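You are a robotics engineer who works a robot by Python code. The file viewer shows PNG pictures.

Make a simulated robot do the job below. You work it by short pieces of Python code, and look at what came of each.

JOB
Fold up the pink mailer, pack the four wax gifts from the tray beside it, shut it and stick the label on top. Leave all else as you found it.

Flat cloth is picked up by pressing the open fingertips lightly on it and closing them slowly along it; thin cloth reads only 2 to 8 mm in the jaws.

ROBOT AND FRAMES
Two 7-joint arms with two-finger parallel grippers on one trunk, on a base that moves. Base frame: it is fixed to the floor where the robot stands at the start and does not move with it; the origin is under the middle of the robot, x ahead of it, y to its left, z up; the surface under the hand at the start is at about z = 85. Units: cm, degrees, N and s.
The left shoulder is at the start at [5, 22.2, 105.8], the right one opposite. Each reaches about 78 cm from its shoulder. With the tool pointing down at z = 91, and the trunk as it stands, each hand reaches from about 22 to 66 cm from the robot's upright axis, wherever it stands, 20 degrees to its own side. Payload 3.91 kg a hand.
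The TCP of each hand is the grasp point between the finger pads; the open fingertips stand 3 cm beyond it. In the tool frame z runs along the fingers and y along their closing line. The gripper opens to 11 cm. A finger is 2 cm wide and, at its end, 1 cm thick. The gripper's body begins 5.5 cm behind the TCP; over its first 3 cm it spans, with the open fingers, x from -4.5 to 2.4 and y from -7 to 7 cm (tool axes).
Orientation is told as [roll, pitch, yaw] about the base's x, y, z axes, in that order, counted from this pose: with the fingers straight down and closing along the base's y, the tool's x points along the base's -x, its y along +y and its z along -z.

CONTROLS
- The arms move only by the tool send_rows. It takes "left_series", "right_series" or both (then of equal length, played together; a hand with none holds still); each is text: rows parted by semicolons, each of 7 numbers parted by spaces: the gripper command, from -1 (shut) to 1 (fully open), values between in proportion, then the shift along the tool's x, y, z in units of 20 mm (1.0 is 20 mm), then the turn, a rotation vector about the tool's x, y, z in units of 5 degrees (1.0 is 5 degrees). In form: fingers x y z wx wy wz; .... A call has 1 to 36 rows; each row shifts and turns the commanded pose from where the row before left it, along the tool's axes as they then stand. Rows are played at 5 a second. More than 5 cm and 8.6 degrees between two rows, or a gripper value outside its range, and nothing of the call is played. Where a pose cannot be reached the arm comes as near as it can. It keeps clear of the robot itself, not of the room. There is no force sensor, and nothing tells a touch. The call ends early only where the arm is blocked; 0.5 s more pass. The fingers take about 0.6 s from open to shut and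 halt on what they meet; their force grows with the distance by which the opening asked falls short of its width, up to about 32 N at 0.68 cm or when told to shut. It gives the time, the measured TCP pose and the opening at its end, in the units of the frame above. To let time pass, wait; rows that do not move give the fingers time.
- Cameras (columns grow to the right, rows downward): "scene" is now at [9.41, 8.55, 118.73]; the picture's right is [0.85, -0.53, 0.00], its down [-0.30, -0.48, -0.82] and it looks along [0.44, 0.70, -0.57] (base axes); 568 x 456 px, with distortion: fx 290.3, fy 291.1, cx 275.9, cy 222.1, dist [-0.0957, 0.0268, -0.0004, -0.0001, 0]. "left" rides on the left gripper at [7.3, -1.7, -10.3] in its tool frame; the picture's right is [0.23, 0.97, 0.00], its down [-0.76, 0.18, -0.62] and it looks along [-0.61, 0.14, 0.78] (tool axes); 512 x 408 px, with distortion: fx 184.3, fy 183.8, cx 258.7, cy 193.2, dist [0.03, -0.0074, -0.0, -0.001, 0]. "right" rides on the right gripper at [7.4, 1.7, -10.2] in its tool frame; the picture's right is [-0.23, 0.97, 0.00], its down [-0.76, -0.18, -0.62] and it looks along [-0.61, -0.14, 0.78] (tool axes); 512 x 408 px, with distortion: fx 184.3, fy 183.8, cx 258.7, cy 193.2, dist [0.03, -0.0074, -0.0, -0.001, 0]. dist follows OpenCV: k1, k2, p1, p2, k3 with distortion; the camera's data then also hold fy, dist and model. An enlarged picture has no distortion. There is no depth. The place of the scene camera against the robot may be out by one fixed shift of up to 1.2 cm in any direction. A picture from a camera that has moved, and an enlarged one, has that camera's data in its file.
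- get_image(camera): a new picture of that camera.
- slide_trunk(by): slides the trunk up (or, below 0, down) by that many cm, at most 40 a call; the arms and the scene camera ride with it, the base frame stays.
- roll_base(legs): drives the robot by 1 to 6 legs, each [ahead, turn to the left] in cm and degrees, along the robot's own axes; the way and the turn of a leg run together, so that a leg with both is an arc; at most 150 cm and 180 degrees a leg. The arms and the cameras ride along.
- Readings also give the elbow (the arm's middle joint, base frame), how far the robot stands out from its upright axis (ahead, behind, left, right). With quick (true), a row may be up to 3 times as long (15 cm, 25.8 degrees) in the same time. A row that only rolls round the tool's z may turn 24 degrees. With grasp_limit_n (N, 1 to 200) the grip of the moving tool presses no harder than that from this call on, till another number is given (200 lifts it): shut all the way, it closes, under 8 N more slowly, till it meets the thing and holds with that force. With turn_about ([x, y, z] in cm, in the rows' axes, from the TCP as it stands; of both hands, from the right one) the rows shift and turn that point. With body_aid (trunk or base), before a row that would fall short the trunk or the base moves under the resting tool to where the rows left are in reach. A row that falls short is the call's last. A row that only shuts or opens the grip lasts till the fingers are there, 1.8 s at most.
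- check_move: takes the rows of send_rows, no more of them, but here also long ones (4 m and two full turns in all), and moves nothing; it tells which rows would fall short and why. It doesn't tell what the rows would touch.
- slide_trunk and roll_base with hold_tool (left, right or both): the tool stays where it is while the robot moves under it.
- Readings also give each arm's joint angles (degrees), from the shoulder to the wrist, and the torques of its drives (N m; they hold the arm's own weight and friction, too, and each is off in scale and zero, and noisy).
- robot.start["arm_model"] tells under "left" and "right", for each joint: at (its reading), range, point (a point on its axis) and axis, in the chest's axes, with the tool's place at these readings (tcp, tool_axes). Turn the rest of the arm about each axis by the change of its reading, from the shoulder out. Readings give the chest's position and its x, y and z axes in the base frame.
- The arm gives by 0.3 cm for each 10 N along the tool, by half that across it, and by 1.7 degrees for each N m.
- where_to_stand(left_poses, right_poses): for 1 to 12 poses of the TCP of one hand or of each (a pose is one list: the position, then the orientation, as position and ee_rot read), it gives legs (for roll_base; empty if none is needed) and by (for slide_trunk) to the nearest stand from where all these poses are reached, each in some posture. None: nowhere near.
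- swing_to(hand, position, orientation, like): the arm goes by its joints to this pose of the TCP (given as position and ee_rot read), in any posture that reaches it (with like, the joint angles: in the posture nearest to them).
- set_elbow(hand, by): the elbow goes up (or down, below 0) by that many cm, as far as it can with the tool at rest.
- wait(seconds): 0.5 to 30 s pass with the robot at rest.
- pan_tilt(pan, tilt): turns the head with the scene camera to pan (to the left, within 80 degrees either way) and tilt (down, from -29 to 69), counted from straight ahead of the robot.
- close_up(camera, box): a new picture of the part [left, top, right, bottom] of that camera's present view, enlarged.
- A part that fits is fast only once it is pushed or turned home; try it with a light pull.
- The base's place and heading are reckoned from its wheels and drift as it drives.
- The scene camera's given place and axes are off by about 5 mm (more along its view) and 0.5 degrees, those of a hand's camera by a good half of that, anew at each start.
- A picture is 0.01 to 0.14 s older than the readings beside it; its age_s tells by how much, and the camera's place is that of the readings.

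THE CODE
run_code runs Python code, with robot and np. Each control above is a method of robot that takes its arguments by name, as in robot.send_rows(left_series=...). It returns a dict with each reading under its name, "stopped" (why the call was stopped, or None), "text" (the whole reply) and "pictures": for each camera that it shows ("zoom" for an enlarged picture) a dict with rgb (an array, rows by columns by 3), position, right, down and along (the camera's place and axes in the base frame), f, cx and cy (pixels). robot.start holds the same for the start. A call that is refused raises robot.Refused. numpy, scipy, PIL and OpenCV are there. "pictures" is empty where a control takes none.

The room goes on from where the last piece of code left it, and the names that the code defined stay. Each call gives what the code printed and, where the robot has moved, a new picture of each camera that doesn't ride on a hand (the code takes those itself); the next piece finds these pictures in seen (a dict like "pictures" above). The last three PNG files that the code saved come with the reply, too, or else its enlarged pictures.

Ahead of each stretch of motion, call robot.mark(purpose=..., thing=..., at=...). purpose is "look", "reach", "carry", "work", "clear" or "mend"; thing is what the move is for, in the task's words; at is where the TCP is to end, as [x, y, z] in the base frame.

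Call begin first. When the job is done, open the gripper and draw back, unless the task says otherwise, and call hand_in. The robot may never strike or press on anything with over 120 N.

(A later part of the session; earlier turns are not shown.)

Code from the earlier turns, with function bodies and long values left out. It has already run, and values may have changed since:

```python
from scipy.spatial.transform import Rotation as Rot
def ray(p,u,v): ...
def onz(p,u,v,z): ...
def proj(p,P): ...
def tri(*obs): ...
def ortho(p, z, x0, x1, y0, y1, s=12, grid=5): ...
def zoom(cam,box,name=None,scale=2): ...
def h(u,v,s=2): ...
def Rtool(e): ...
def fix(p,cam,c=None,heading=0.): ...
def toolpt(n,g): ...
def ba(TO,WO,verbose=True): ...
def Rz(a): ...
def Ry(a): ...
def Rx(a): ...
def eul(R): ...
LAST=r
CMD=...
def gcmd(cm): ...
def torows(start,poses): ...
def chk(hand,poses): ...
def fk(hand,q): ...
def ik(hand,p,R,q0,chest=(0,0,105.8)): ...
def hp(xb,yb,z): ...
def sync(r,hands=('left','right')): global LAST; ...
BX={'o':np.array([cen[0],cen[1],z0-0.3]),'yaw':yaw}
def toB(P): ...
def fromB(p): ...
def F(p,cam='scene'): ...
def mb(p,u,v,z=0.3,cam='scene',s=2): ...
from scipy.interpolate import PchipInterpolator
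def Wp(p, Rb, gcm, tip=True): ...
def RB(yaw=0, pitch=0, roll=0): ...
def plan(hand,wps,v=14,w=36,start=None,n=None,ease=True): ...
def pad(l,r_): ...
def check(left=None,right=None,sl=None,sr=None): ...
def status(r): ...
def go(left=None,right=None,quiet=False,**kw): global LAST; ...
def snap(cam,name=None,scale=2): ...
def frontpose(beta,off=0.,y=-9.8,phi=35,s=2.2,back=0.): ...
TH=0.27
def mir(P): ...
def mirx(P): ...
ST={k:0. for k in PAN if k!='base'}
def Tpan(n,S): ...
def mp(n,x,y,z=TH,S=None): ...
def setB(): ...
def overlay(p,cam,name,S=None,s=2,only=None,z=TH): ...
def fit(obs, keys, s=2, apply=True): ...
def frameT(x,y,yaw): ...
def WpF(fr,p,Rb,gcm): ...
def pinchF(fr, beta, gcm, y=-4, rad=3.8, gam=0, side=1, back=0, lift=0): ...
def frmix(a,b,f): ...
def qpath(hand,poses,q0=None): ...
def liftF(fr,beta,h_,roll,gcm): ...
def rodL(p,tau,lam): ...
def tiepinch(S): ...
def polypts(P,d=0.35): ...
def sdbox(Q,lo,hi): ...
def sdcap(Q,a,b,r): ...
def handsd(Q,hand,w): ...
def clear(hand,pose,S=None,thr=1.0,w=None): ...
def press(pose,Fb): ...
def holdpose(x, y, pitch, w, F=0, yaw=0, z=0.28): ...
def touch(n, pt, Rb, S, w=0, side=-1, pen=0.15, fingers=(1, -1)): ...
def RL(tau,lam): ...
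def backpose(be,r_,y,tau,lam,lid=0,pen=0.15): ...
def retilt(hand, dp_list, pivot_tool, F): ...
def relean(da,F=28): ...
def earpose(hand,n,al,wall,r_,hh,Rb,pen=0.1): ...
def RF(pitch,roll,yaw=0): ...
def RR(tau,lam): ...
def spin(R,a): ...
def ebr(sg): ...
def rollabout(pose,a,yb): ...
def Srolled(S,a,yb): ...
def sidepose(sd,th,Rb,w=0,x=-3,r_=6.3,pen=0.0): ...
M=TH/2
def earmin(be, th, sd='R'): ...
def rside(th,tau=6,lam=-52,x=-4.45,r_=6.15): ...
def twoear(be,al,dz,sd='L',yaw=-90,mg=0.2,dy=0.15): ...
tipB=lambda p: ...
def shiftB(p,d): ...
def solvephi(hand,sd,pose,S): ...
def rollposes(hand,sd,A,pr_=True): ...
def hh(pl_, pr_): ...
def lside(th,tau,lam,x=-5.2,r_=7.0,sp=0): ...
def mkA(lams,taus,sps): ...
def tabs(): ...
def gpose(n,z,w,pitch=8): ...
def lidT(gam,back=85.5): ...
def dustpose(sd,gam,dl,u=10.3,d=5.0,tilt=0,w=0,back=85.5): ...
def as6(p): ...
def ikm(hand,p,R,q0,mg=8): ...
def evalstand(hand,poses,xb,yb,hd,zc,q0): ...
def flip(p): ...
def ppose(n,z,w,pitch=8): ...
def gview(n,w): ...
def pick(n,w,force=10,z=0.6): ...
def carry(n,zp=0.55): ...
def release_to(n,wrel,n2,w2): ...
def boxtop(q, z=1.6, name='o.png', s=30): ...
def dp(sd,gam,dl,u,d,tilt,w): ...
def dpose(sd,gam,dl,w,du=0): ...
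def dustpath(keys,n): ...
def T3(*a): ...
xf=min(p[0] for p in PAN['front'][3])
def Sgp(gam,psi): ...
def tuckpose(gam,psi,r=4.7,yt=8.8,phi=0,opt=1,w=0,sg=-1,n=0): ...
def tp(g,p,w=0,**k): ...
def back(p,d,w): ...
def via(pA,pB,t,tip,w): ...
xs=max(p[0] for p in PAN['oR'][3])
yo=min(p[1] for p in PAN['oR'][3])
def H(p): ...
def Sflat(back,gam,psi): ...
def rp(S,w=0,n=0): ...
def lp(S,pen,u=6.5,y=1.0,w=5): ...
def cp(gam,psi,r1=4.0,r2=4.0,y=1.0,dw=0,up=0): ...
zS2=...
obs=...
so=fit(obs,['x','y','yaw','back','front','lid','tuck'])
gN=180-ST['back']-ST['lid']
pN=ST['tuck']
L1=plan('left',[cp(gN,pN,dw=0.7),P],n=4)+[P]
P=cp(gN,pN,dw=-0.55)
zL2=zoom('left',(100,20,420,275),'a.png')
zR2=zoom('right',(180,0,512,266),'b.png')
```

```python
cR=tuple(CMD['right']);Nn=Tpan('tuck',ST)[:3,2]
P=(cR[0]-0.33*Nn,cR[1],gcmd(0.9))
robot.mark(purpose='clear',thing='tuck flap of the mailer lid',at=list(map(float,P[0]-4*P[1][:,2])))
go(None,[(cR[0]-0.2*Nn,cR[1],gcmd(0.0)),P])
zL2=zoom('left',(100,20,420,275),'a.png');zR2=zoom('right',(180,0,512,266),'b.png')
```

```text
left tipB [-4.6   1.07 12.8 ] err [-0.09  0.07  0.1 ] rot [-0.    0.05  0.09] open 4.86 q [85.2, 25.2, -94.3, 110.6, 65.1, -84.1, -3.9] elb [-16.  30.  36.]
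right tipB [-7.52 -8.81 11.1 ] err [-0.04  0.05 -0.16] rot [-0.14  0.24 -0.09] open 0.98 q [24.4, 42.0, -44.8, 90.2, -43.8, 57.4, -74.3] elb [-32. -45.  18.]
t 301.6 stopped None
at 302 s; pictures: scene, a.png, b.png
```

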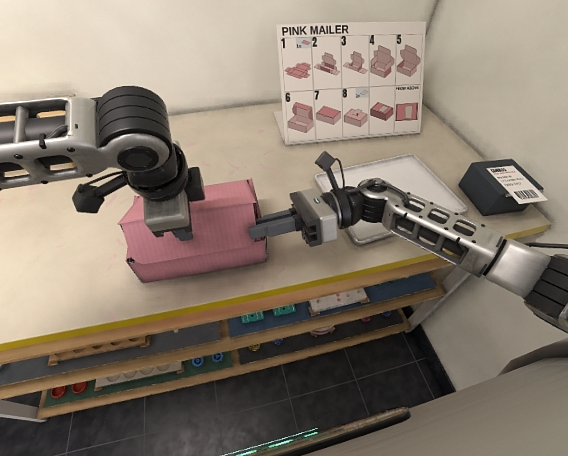

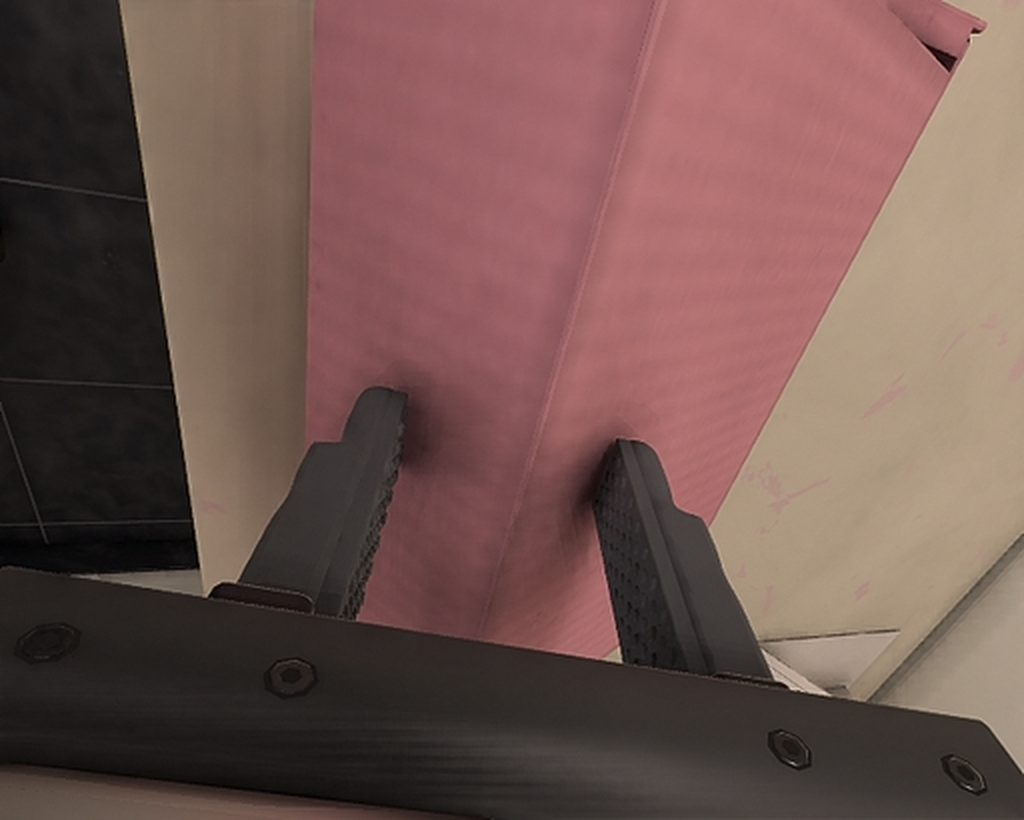

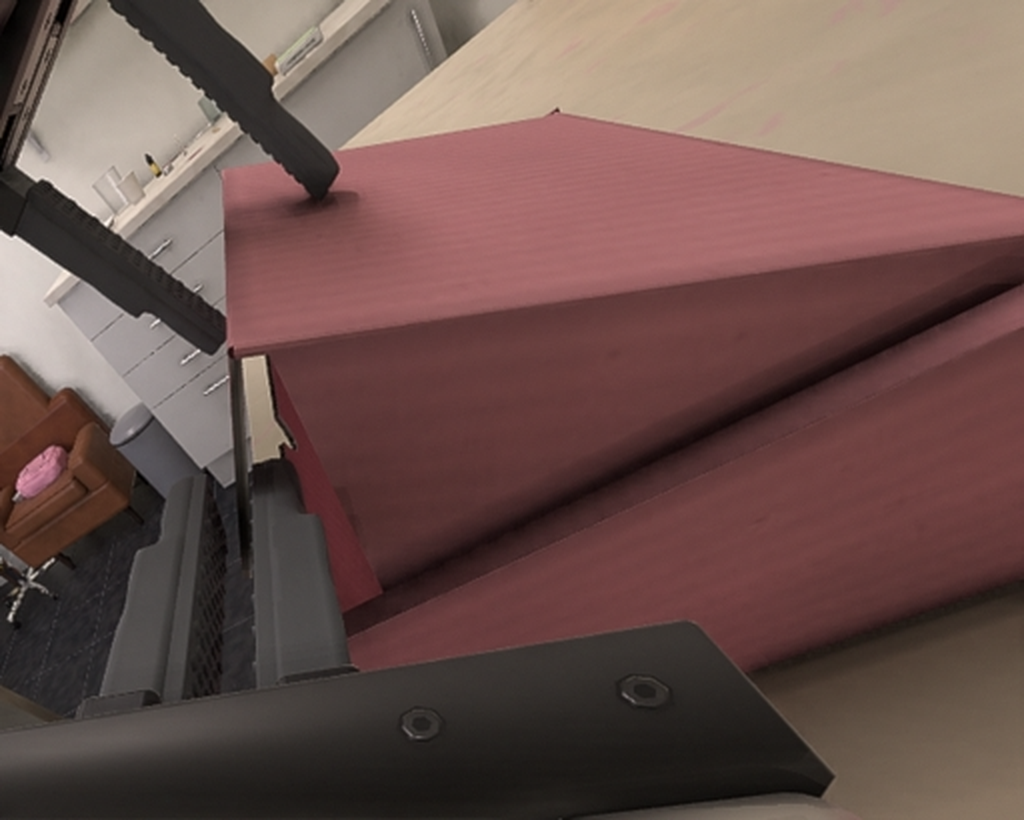

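```python
zS2=zoom('scene',(110,175,290,305),'c.png')
z3=zoom('right',(210,90,320,210),'b.png')
```

```text
at 302 s; pictures: c.png, b.png
```

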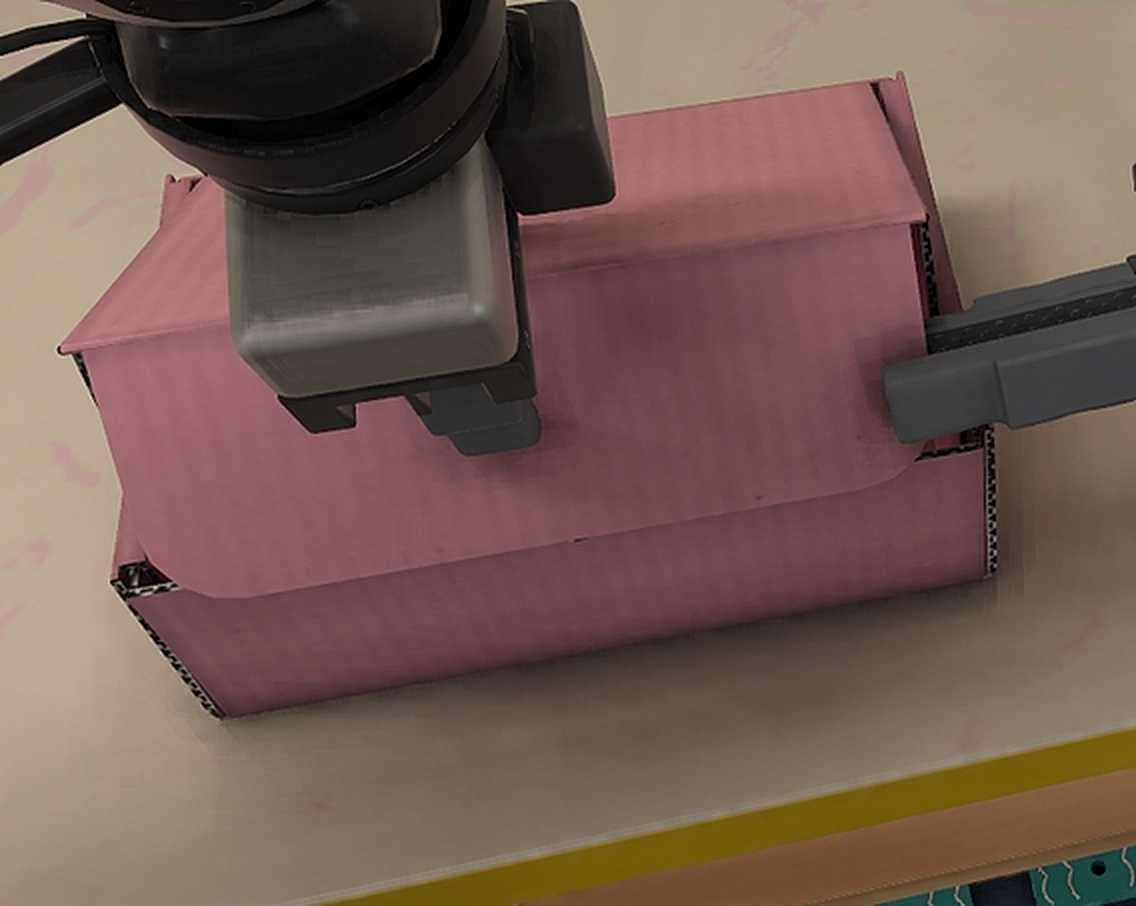

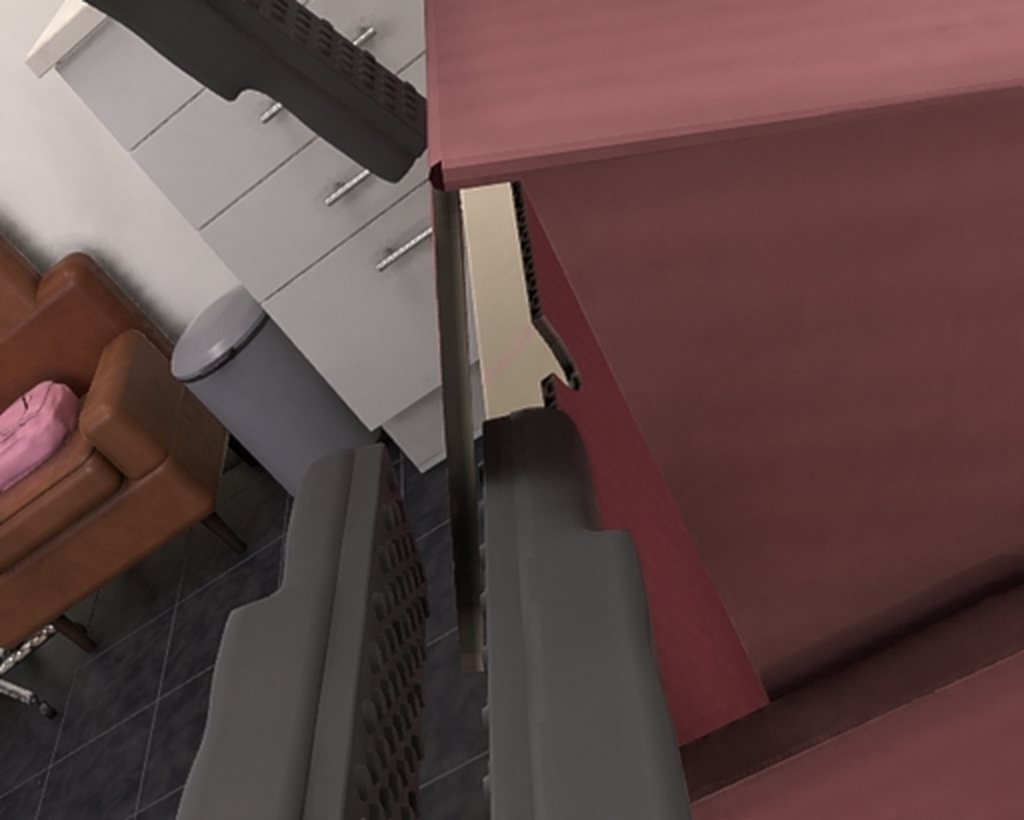

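```python
obs=[(zS2,'scene',(61,350),'lid',(30.25,10.75,M)),(zS2,'scene',(925,218),'lid',(30.25,-10.75,M)),(z3,'right',(436,178),'lid',(30.25,-10.75,M)),(zR2,'right',(223,170),'lid',(30.25,10.75,0)),
(zS2,'scene',(640,113),'lid',(15.31,-8,0),(15.31,8,0)),(zS2,'scene',(850,85),'lid',(15.31,-8,0),(15.31,8,0)),(zL2,'left',(900,173),'lid',(15.31,-8,0),(15.31,8,0)),(zL2,'left',(750,450),'lid',(15.31,-8,0),(15.31,8,0)),(zR2,'right',(900,176),'lid',(15.31,-8,0),(15.31,8,0)),(zR2,'right',(600,121),'lid',(15.31,-8,0),(15.31,8,0)),
(zL2,'left',(632,100),'lid',(30.25,-8,0),(30.25,8,0)),(zL2,'left',(517,510),'lid',(30.25,-8,0),(30.25,8,0)),
(zS2,'scene',(270,594),'tuck',(37.37,-8,0),(37.37,8,0)),(zS2,'scene',(800,499),'tuck',(37.37,-8,0),(37.37,8,0)),(zL2,'left',(312,100),'tuck',(37.37,-8,0),(37.37,8,0)),(zL2,'left',(307,320),'tuck',(37.37,-8,0),(37.37,8,0)),
(zS2,'scene',(127,592),'front',(xf,11.58,M)),(zS2,'scene',(981,447),'front',(xf,-11.58,M)),(z3,'right',(522,240),'front',(xf,-8,M),(xf,8,M)),
(zS2,'scene',(300,703),'front',(-7.65,-8,0),(-7.65,8,0)),(zS2,'scene',(950,583),'front',(-7.65,-8,0),(-7.65,8,0)),
(zS2,'scene',(900,74),'oR',(xs,yo,M)),(zS2,'scene',(170,177),'oL',(xs,-yo,M)),(zL2,'left',(984,28),'oL',(xs,-yo,M))]
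so=fit(obs,['x','y','yaw','back','front','lid','tuck']);print(so.fun.round(2),toB([ST['x'],ST['y'],85.05]));setB();print(BX,'gamma',180-ST['back']-ST['lid'])
def report():
    for n,pt in(('lid',(15.31,0,M)),('lid',(30.25,0,M)),('tuck',(37.37,0,0)),('front',(xf,0,TH))): print(n,toB(mp(n,*pt)))
    R=CMD['left'][1];P=np.array(LAST['left_position'])+3*R[:,2];w=LAST['left_opening']
    for n,sg in(('tuck',-1),('lid',1)): print(n,'finger',(np.linalg.inv(Tpan(n,ST))@np.r_[P+sg*w/2*R[:,1],1])[:3]-[30.25,0,0])
report()
```

```text
fit {'x': 39.95, 'y': 57.51, 'yaw': 21.55, 'back': 91.43, 'front': 85.86, 'lid': 60.62, 'tuck': 84.68} max res 0.13
[-0.02  0.08  0.05 -0.04  0.01 -0.03 -0.03 -0.01  0.04 -0.02 -0.01  0.   -0.06  0.01  0.08  0.11 -0.11 -0.12  0.12  0.1  -0.01 -0.03 -0.    0.02  0.02  0.06  0.05 -0.   -0.09 -0.02 -0.01 -0.08 -0.04
  0.01 -0.06 -0.    0.08  0.02  0.09 -0.01 -0.13 -0.09  0.    0.    0.   -0.    0.    0.   -0.  ] [0.79 0.01 0.  ]
{'o': array([39.95, 57.51, 85.05]), 'yaw': 21.55223187397893} gamma 27.949294685402236
lid [ 7.46 -0.    7.79]
lid [-5.74 -0.   14.79]
tuck [-9.76 -0.    8.92]
front [-8.08  0.    7.89]
tuck finger [3.39 1.09 0.03]
lid finger [-2.92  1.07 -0.03]
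at 302 s; pictures: none, as the robot has not moved
```

```python
R=CMD['right'][1];P=np.array(LAST['right_position']);w=LAST['right_opening'];Ti=np.linalg.inv(Tpan('tuck',ST))
for sy in(1,-1):
    for sx in(1,-1): print(sy,sx,(Ti@np.r_[P+R@np.array([sx,sy*w/2,2.2]),1])[:3]-[30.25,0,0])
SN=dict(ST);BK=ST['back'];gN=180-ST['back']-ST['lid'];pN=ST['tuck']
P0=cp(gN,pN,3.39,2.92,y=1.07);print(tipB(P0),(P0[2]+1)*5.5,(Rz(-BX['yaw'])@P0[1]).round(3).tolist());print(tipB(CMD['left']),(Rz(-BX['yaw'])@CMD['left'][1]).round(3).tolist())
for g,p in((28,85),(29,95),(30,105),(20,105),(16,103)):
    P=cp(g,p,3.39,2.92,y=1.07);S=Sflat(BK,g,p);print(g,p,tipB(P),round((P[2]+1)*5.5,2),'tip',toB(mp('tuck',37.37,0,0,S)),clear('left',P,S,thr=0.6))
```

```text
1 1 [ 3.38 -9.51  0.22]
1 -1 [ 5.33 -9.67  0.63]
-1 1 [ 3.58 -9.49 -0.73]
-1 -1 [ 5.53 -9.66 -0.33]
[-5.4   1.07 12.79] 4.856154803588554 [[0.0, 0.95, 0.311], [1.0, -0.0, 0.0], [0.0, 0.311, -0.95]]
[-5.29  1.01 12.7 ] [[0.004, 0.947, 0.32], [1.0, -0.004, -0.001], [0.0, 0.32, -0.947]]
28 85 [-5.39  1.07 12.8 ] 4.85 tip [-9.72  0.    8.91] {'lid:f+': 0.05, 'tuck:f-': 0.04}
29 95 [-5.05  1.07 12.87] 4.48 tip [-8.63 -0.    8.59] {'lid:f+': 0.05, 'tuck:f-': 0.04}
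30 105 [-4.69  1.07 12.97] 4.07 tip [-7.45 -0.    8.42] {'lid:f+': 0.05, 'tuck:f-': 0.04}
20 105 [-5.4   1.07 10.78] 4.07 tip [-7.34 -0.    5.82] {'lid:f+': 0.05, 'tuck:f-': 0.04}
16 103 [-5.64  1.07  9.88] 4.16 tip [-7.41 -0.    4.81] {'front:f-': 0.04, 'lid:f+': 0.05, 'tuck:f-': 0.04}
at 302 s; pictures: none, as the robot has not moved
```

```python
def forkpose(S,w,r=4.6,yt=8.85,n=0):
    T=Tpan('tuck',S);tip=(T@np.array([30.25+r,-yt,M+n,1]))[:3];Tt=T[:3,0];Y=T[:3,1];ph=np.radians(5)
    z=Y*np.cos(ph)+Tt*np.sin(ph);x=-(Tt*np.cos(ph)-Y*np.sin(ph));return (tip-3*z,np.c_[x,np.cross(z,x),z],gcmd(w))
e=np.array(LAST['right_position'])-CMD['right'][0];P=forkpose(ST,0.9);P=(P[0]-e,P[1],P[2])
go(None,plan('right',[P],n=3))
zL2=zoom('left',(100,20,420,275),'a.png');z3=zoom('right',(210,90,320,210),'b.png')
```

```text
left tipB [-5.38  1.08 12.8 ] err [-0.09  0.07  0.1 ] rot [0.   0.05 0.09] open 4.86 q [85.2, 25.2, -94.3, 110.6, 65.1, -84.1, -3.9] elb [-17.  30.  36.]
right tipB [-8.04 -8.98 11.11] err [ 0.17 -0.07  0.02] rot [-0.31  0.06 -0.16] open 0.97 q [26.8, 41.9, -47.3, 87.9, -41.7, 59.4, -64.5] elb [-31. -45.  19.]
t 302.7 stopped None
at 303 s; pictures: scene, a.png, b.png
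```

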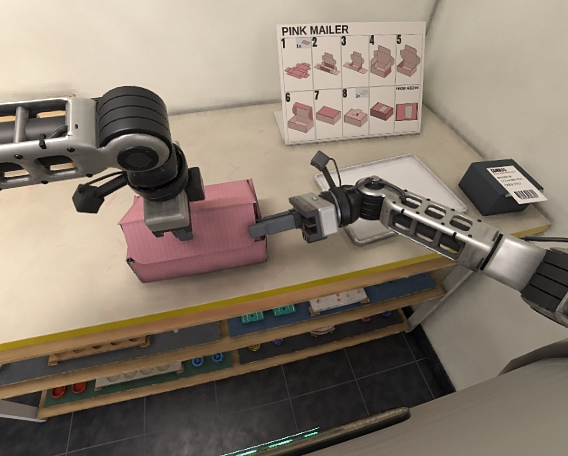

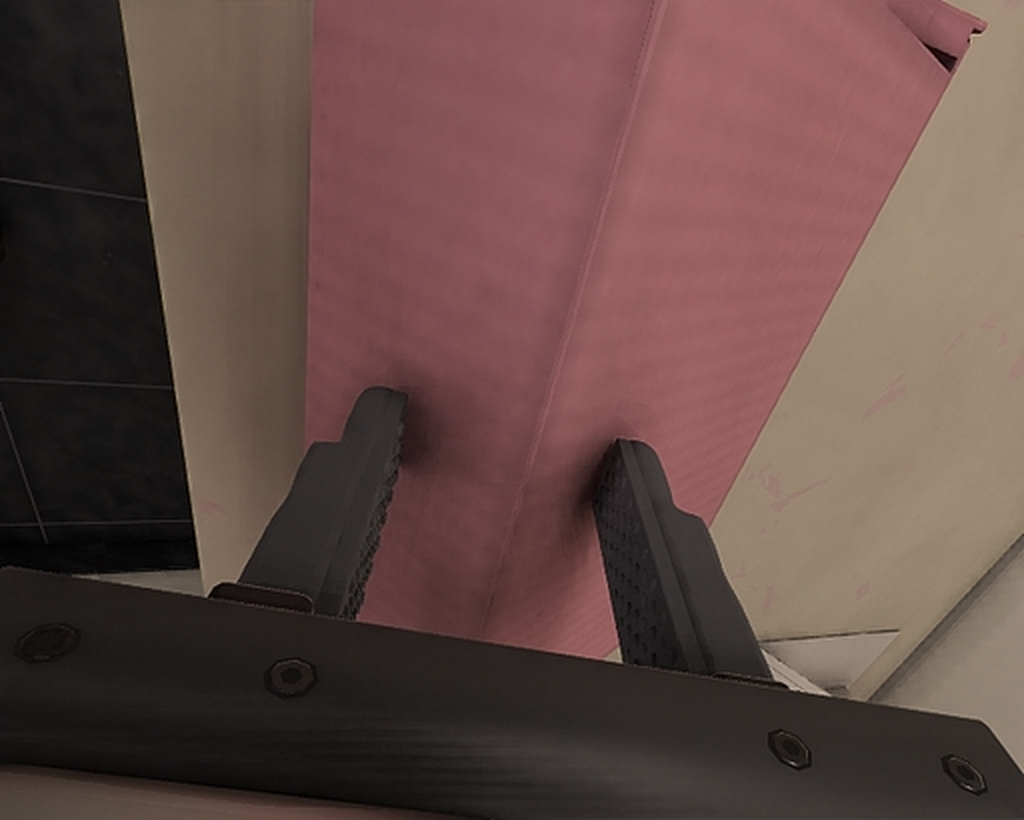

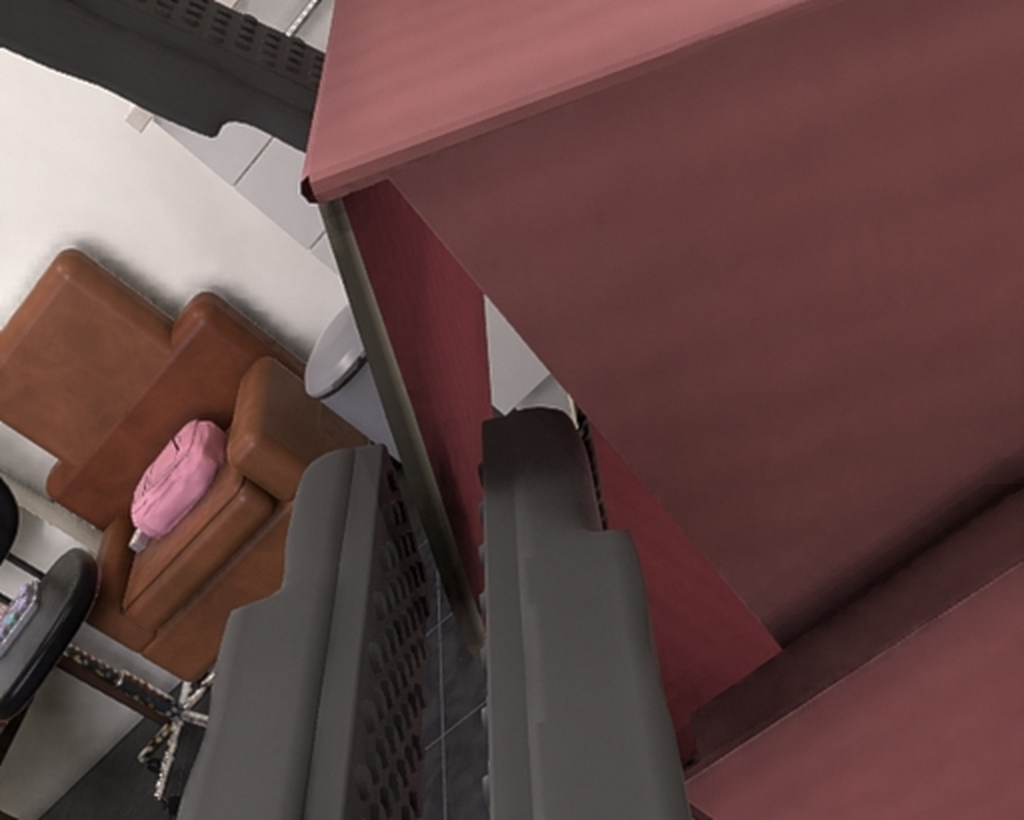

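```python
cR=tuple(CMD['right']);cL=tuple(CMD['left'])
Rw=plan('right',[(cR[0]-4.5*cR[1][:,2],cR[1],cR[2])],n=4)
w0=(cL[2]+1)*5.5;Tl=Tpan('lid',ST);hg=(Tl@np.array([15.31,0,M,1]))[:3];Yb=Tl[:3,1]
f0=cL[0]+3*cL[1][:,2]+w0/2*cL[1][:,1]
def lhold(dg,w,drot=0):
    # rear fingertip rides on the lid, which turns by dg (up); the hand turns by drot about the same axis
    f=hg+Rot.from_rotvec(Yb*np.radians(dg)).apply(f0-hg);R=Rot.from_rotvec(Yb*np.radians(drot)).as_matrix()@cL[1]
    return (f-3*R[:,2]-w/2*R[:,1],R,gcmd(w))
Ls=[]
for k in range(1,5):
    Ls+=[lhold(3*(k-0.7)/4,w0-0.325*k),lhold(3*k/4,w0-0.325*k)]
print([tipB(p) for p in Ls])
go(None,Rw,quiet=True)
robot.mark(purpose='work',thing='tuck flap of the mailer lid',at=list(map(float,Ls[-1][0])))
go(Ls,None)
zS2=zoom('scene',(110,175,290,305),'c.png');zL2=zoom('left',(100,20,420,275),'a.png');zR2=zoom('right',(180,20,480,260),'b.png')
```

```text
[array([-5.11,  1.01, 12.79]), array([-5.06,  1.01, 12.89]), array([-4.88,  1.01, 12.98]), array([-4.83,  1.01, 13.07]), array([-4.65,  1.01, 13.17]), array([-4.6 ,  1.01, 13.26]), array([-4.42,  1.01, 13.35]), array([-4.36,  1.01, 13.44])]
left tipB [-4.44  1.28 13.47] err [-0.08  0.28  0.02] rot [-0.1  -0.05 -0.21] open 3.5 q [85.8, 25.2, -93.5, 108.7, 66.1, -83.9, -5.9] elb [-17.  30.  36.]
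right tipB [ -7.92 -13.36  11.37] err [ 0.07  0.02 -0.05] rot [-0.28 -0.14 -0.26] open 0.97 q [25.7, 46.2, -44.2, 86.0, -38.5, 65.1, -66.5] elb [-33. -47.  20.]
t 306.0 stopped None
at 306 s; pictures: scene, c.png, a.png, b.png
```

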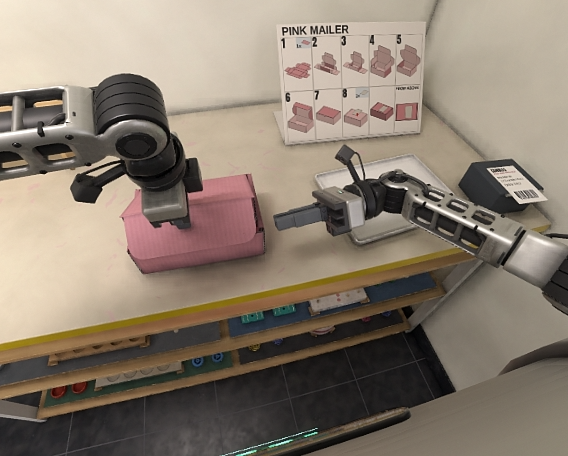

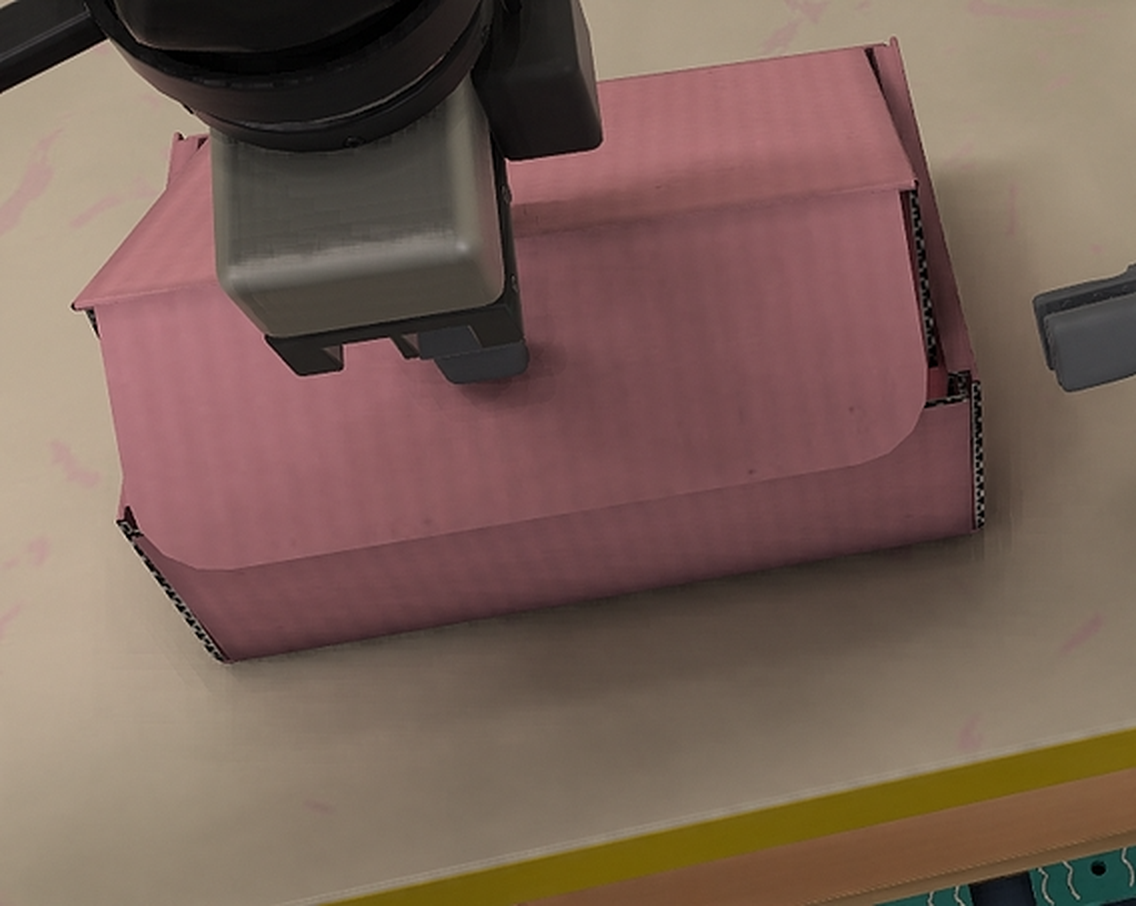

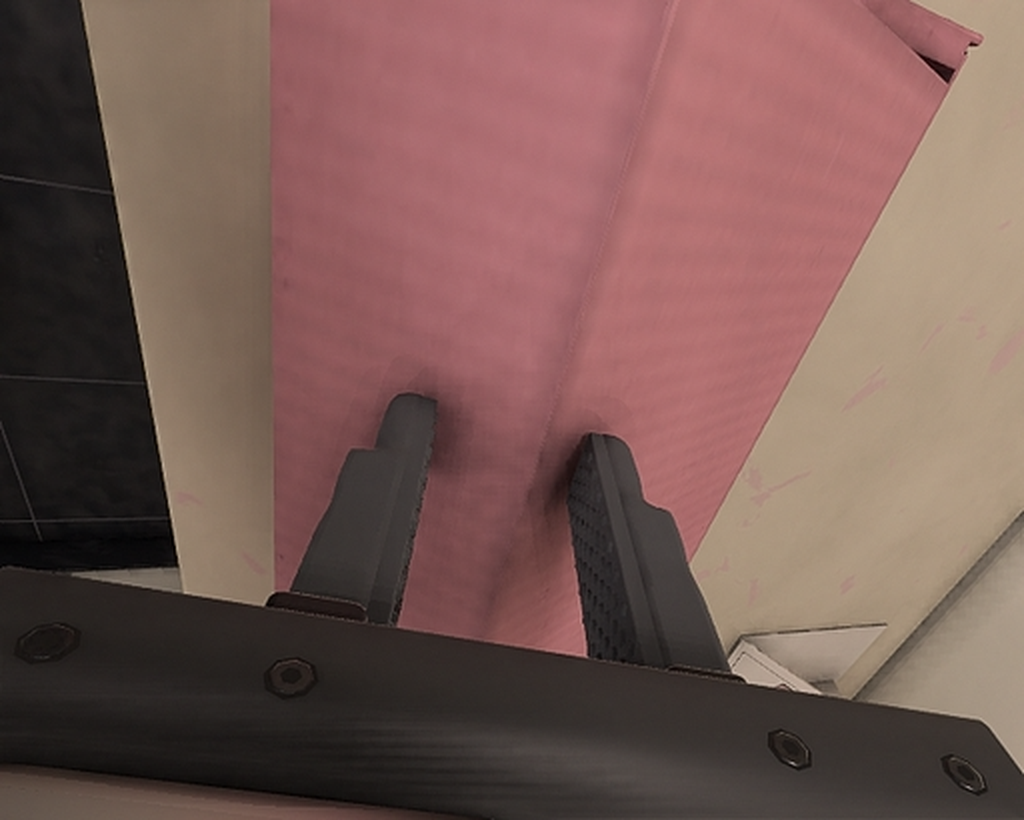

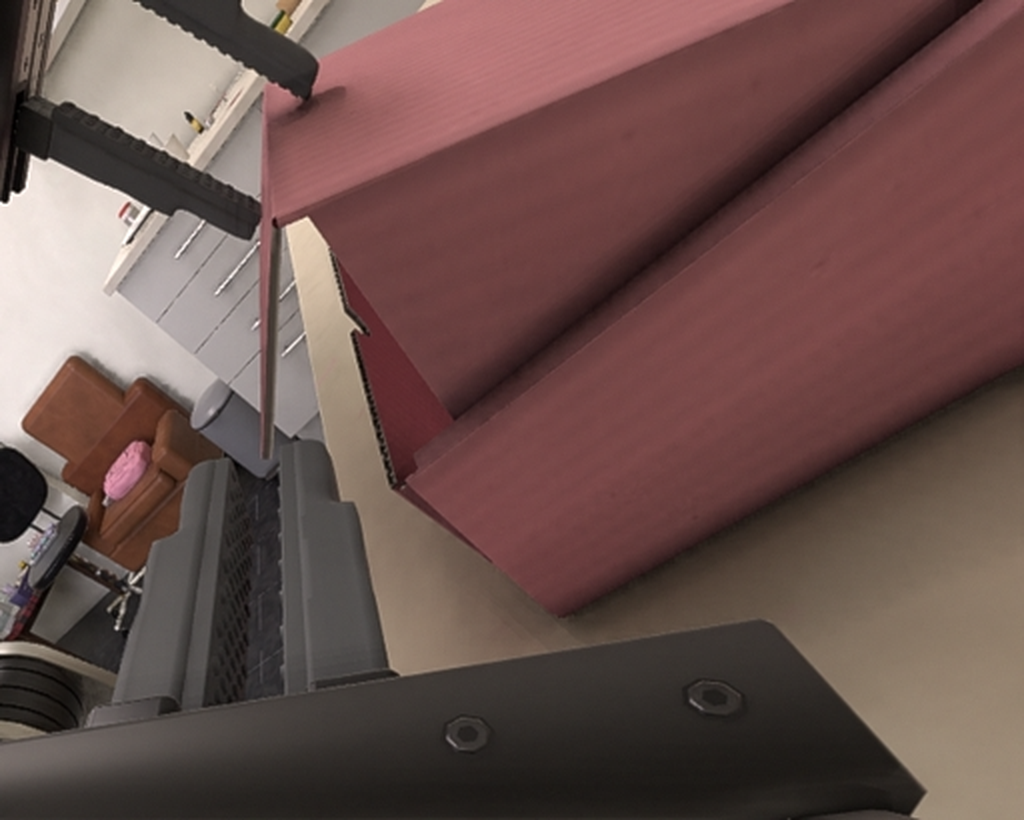

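```python
ST['tuck']=68
obs=[(zS2,'scene',(74,306),'lid',(30.25,10.75,M)),(zS2,'scene',(915,185),'lid',(30.25,-10.75,M)),(zR2,'right',(276,222),'lid',(30.25,-10.75,M)),(zR2,'right',(266,86),'lid',(30.25,10.75,0)),
(zS2,'scene',(640,77),'lid',(15.31,-8,0),(15.31,8,0)),(zS2,'scene',(850,50),'lid',(15.31,-8,0),(15.31,8,0)),(zL2,'left',(900,172),'lid',(15.31,-8,0),(15.31,8,0)),(zL2,'left',(750,453),'lid',(15.31,-8,0),(15.31,8,0)),
(zL2,'left',(648,100),'lid',(30.25,-8,0),(30.25,8,0)),(zL2,'left',(547,430),'lid',(30.25,-8,0),(30.25,8,0)),
(zS2,'scene',(270,564),'tuck',(37.37,-8,0),(37.37,8,0)),(zS2,'scene',(800,474),'tuck',(37.37,-8,0),(37.37,8,0)),(zL2,'left',(271,100),'tuck',(37.37,-8,0),(37.37,8,0)),(zL2,'left',(274,500),'tuck',(37.37,-8,0),(37.37,8,0)),
(zS2,'scene',(132,533),'front',(xf,11.58,M)),(zS2,'scene',(967,397),'front',(xf,-11.58,M)),(zR2,'right',(394,486),'front',(xf,-11.58,M)),
(zS2,'scene',(300,648),'front',(-7.65,-8,0),(-7.65,8,0)),(zS2,'scene',(950,536),'front',(-7.65,-8,0),(-7.65,8,0)),
(zS2,'scene',(894,40),'oR',(xs,yo,M)),(zS2,'scene',(179,134),'oL',(xs,-yo,M)),(zL2,'left',(982,40),'oL',(xs,-yo,M))]
so=fit(obs,['x','y','yaw','back','front','lid','tuck']);print(so.fun.round(2),toB([ST['x'],ST['y'],85.05]));setB();print(BX,'gamma',180-ST['back']-ST['lid']);report()
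SN=dict(ST);BK=ST['back'];gN=180-ST['back']-ST['lid'];pN=ST['tuck']
print('chest',toB(LAST['chest position']),tipB(CMD['right']),tipB(CMD['left']))
np.set_printoptions(precision=1)
for roll,yt,zt in((25,-1,4.6),(30,-1,4.8),(35,-1,5.2),(30,-3,4.8)):
    P=Wp([8.9,yt,zt],RB(0,0,roll),0)
    print(roll,yt,qpath('right',plan('right',[P],w=60))[-1],clear('right',P,ST,thr=1.0),hh(CMD['left'],P))
```

```text
fit {'x': 41.67, 'y': 58.17, 'yaw': 21.13, 'back': 92.62, 'front': 85.66, 'lid': 60.49, 'tuck': 68.06} max res 0.21
[-0.01  0.11  0.09 -0.03  0.03 -0.02 -0.03 -0.02 -0.04  0.04  0.02 -0.01 -0.14 -0.09  0.15  0.04  0.07  0.09 -0.01 -0.02 -0.    0.01  0.    0.08  0.05 -0.04  0.01 -0.03 -0.07 -0.12 -0.07 -0.11 -0.03
  0.02 -0.04  0.01  0.08  0.08  0.14 -0.05 -0.21 -0.18  0.    0.   -0.    0.   -0.   -0.    0.  ] [ 1.84 -0.02  0.  ]
{'o': array([41.67, 58.17, 85.05]), 'yaw': 21.133075551143914} gamma 26.885499821790503
lid [ 7.3  -0.    7.79]
lid [-6.03 -0.   14.54]
tuck [-11.47  -0.     9.96]
front [-8.1  -0.    7.89]
tuck finger [2.53 1.25 0.1 ]
lid finger [-1.47  1.26 -0.03]
chest [-50.7   -4.68  38.55] [ -9.75 -13.44  11.43] [-6.21  0.98 13.44]
25 -1 [  72.    -4.2  -72.2   23.   -91.    70.  -158.1    0. ] {'back:f+': 0.32, 'back:f-': 0.31, 'lid:f+': 0.47, 'lid:f-': 0.47} 5.2
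30 -1 [  70.1   -1.   -69.1   26.8  -89.3   68.9 -159.7    0. ] {'back:f+': 0.34, 'back:f-': 0.31, 'lid:f+': 0.47, 'lid:f-': 0.47, 'lid:body': 0.87} 6.1
35 -1 [  68.3    1.4  -65.9   29.3  -87.2   68.1 -162.     0. ] {'back:f+': 0.36, 'back:f-': 0.32, 'back:body': 0.97, 'lid:f+': 0.47, 'lid:f-': 0.47, 'lid:body': 0.53, 'dR:body': 0.53} 7.0
30 -3 [  69.1    3.1  -68.5   31.8  -89.8   69.7 -158.9    0. ] {'back:f+': 0.34, 'back:f-': 0.31, 'lid:f+': 0.47, 'lid:f-': 0.47} 7.7
at 306 s; pictures: none, as the robot has not moved
```

```python
Rb=RB(180,0,0);Rb=Ry(-6)@Rx(30)@Rb
hgB=toB(mp('lid',15.31,0,M));xstop=hgB[0]+0.15+1.0+3.0*np.tan(np.radians(6))
def bs(dx,y=-1.5,z=4.8): return Wp([xstop+dx,y,z],Rb,0)
cR=tuple(CMD['right']);goal=bs(0.0)
R1=plan('right',[via(cR,goal,0.35,[0.5,-14.5,12.5],0.4),via(cR,goal,0.8,[9.2,-9.5,11.0],0),bs(0.9,-3.0,7.0),bs(0.6,-1.6,4.9)+(8,),goal+(3,)],w=38,v=16)
print(xstop,qpath('right',R1)[::3]);t_=check(None,R1);print(t_)
bad=[(i,c) for i,c in((i,clear('right',p,ST,thr=0.45)) for i,p in enumerate(R1)) if c];print(bad,min(hh(CMD['left'],p) for p in R1[::2]))
if 'every row' in t_ and all(i>=len(R1)-3 for i,c in bad):
    robot.mark(purpose='reach',thing='back wall of the mailer',at=list(map(float,goal[0])))
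    go(None,R1)
    zS2=zoom('scene',(110,160,290,290),'c.png');zL2=zoom('left',(100,20,420,275),'a.png');pR=snap('right','b.png')
```

```text
8.764901708764874 [[ 27.9  46.8 -45.   85.7 -39.5  63.7 -62.3   0. ]
 [ 44.8  45.8 -54.1  80.1 -51.2  57.5 -34.6   0. ]
 [ 60.9  37.2 -66.3  70.2 -66.4  56.3  -6.5   0. ]
 [ 72.1  21.4 -77.4  55.9 -77.7  59.5  18.    0. ]
 [ 72.1   6.7 -82.3  40.3 -81.4  59.5  25.    0. ]]
15 rows (step 1): every row is in reach
[(13, {'back:f+': 0.31, 'back:f-': 0.31, 'lid:f+': 0.31, 'lid:f-': 0.31}), (14, {'back:f+': 0.01, 'back:f-': 0.01, 'lid:f+': 0.01, 'lid:f-': 0.01, 'lid:body': 0.35, 'dR:body': 0.36})] 8.2
left tipB [-6.4  1.2 13.5] err [-0.1  0.2  0. ] rot [-0.1  0.1 -0.3] open 3.53 q [85.8, 25.2, -93.5, 108.8, 66.2, -84.0, -5.9] elb [-19.  29.  36.]
right tipB [ 8.9 -1.6  4.7] err [ 0.1 -0.1 -0.1] rot [-0.1 -0.2 -0.1] open 0.01 q [71.7, 7.5, -83.3, 42.5, -81.8, 58.3, 26.5] elb [-17. -28.  30.]
t 309.3 stopped None
at 309 s; pictures: scene, c.png, a.png, b.png
```

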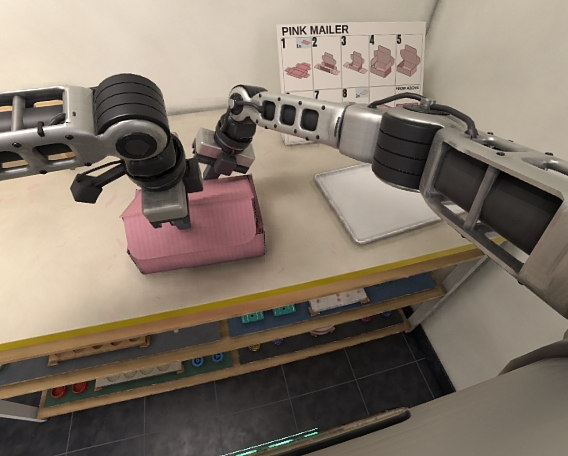

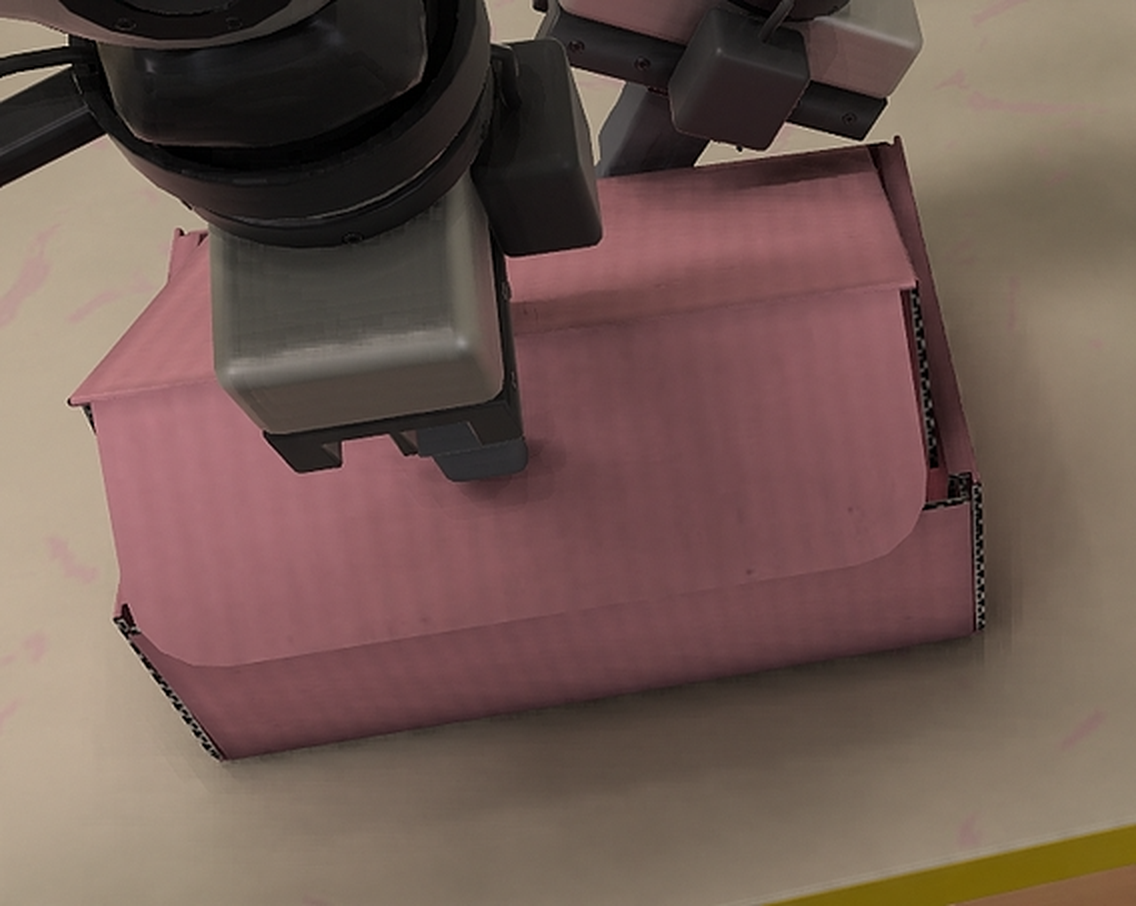

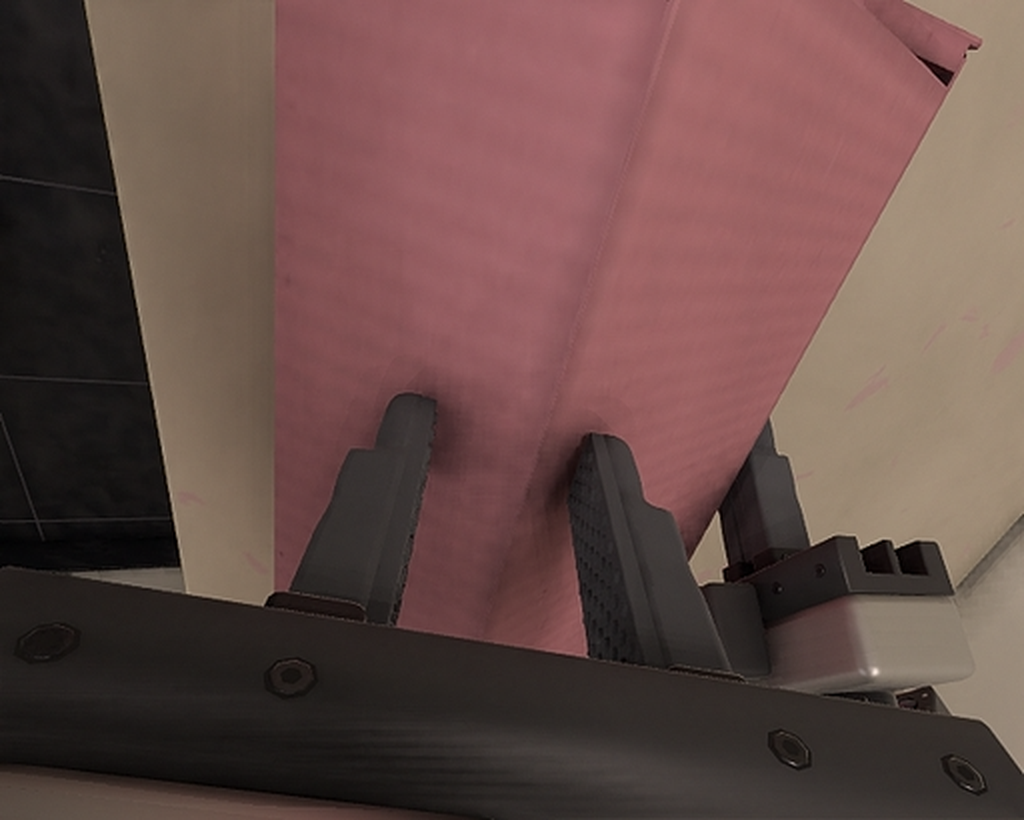

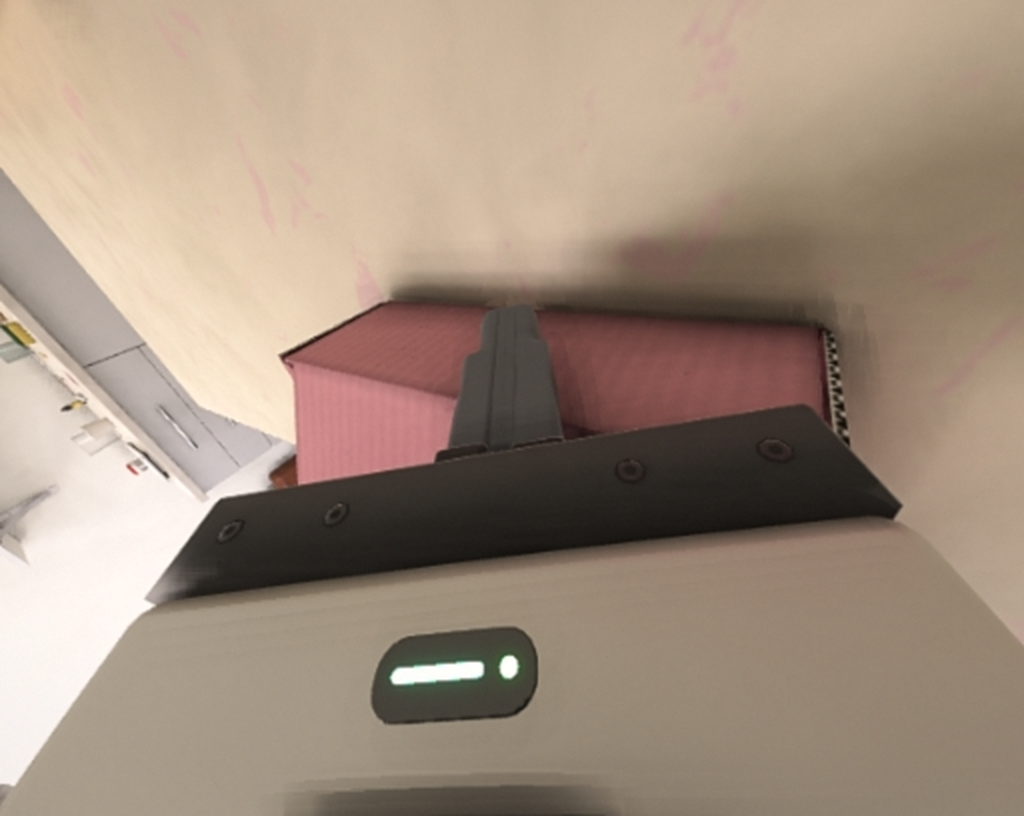

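```python
np.set_printoptions(precision=2)
cL=tuple(CMD['left']);wL=(cL[2]+1)*5.5
ff=cL[0]+3*cL[1][:,2]-wL/2*cL[1][:,1];FT=np.linalg.inv(Tpan('tuck',ST))@np.r_[ff,1];Yb=Tpan('lid',ST)[:3,1];R0L=cL[1].copy();print(FT)
def push(g,p,dpitch,w=None):
    w=wL if w is None else w
    S=Sflat(BK,g,p);f=(Tpan('tuck',S)@FT)[:3];R=Rot.from_rotvec(-Yb*np.radians(dpitch)).as_matrix()@R0L
    return (f+w/2*R[:,1]-3*R[:,2],R,gcmd(w))
def rearfin(P,S): return (np.linalg.inv(Tpan('lid',S))@np.r_[P[0]+3*P[1][:,2]+(P[2]+1)*2.75*P[1][:,1],1])[:3]-[30.25,0,0]
K=dustpath([(gN,pN,0),(29,82,5),(30,96,6),(30,108,5)],10) if False else None
keys=np.array([(gN,pN,0),(29,82,5),(30,96,6),(30,108,5)]);f=PchipInterpolator(keys[:,1],keys);wt=np.ones(10);wt[0]=wt[-1]=.5
K=f(pN+np.cumsum(wt)/wt.sum()*(108-pN));L1=[push(*k) for k in K]
for k,P in zip(K,L1): print(k,tipB(P),rearfin(P,Sflat(BK,k[0],k[1])),toB(mp('tuck',37.37,0,0,Sflat(BK,k[0],k[1]))))
t_=check(L1,None);print(t_,hh(L1[-1],CMD['right']))
if 'every row' in t_:
    robot.mark(purpose='work',thing='tuck flap of the mailer lid',at=list(map(float,L1[-1][0])))
    go(L1,None)
    zS2=zoom('scene',(110,160,290,290),'c.png');zL2=zoom('left',(100,20,420,275),'a.png')
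```

```text
[32.74  0.98  0.16  1.  ]
[27.3  70.28  1.09] [-6.12  0.98 13.52] [-1.59  0.99 -0.09] [-11.28   0.     9.88]
[28.06 74.72  3.05] [-5.94  0.98 13.63] [-1.65  0.99 -0.14] [-10.87   0.     9.73]
[28.69 79.15  4.48] [-5.75  0.98 13.71] [-1.74  0.99 -0.18] [-10.44  -0.     9.55]
[29.16 83.59  5.18] [-5.56  0.98 13.73] [-1.87  0.99 -0.2 ] [-10.    -0.     9.35]
[29.59 88.03  5.63] [-5.37  0.98 13.75] [-2.02  0.99 -0.22] [-9.53 -0.    9.17]
[29.91 92.47  5.92] [-5.17  0.98 13.74] [-2.18  0.99 -0.24] [-9.05 -0.    8.98]
[30.   96.91  5.99] [-4.99  0.98 13.69] [-2.37  0.99 -0.27] [-8.56 -0.    8.76]
[ 30.   101.34   5.79] [-4.81  0.98 13.62] [-2.57  0.99 -0.29] [-8.04  0.    8.55]
[ 30.   105.78   5.32] [-4.61  0.98 13.55] [-2.78  0.99 -0.32] [-7.52 -0.    8.39]
[ 30. 108.   5.] [-4.52  0.98 13.52] [-2.88  0.99 -0.34] [-7.25 -0.    8.32]
10 rows (step 1): every row is in reach 7.0
left tipB [-4.87  1.11 13.69] err [-0.32  0.12  0.18] rot [ 0.11  0.65 -0.01] open 3.57 q [85.8, 25.0, -94.5, 108.9, 61.3, -83.0, -4.8] elb [-19.  29.  36.]
right tipB [ 8.86 -1.61  4.65] err [ 0.09 -0.11 -0.14] rot [-0.1  -0.2  -0.14] open 0.01 q [71.7, 7.5, -83.3, 42.4, -81.7, 58.4, 26.5] elb [-17. -28.  30.]
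t 311.7 stopped None
at 312 s; pictures: scene, c.png, a.png
```

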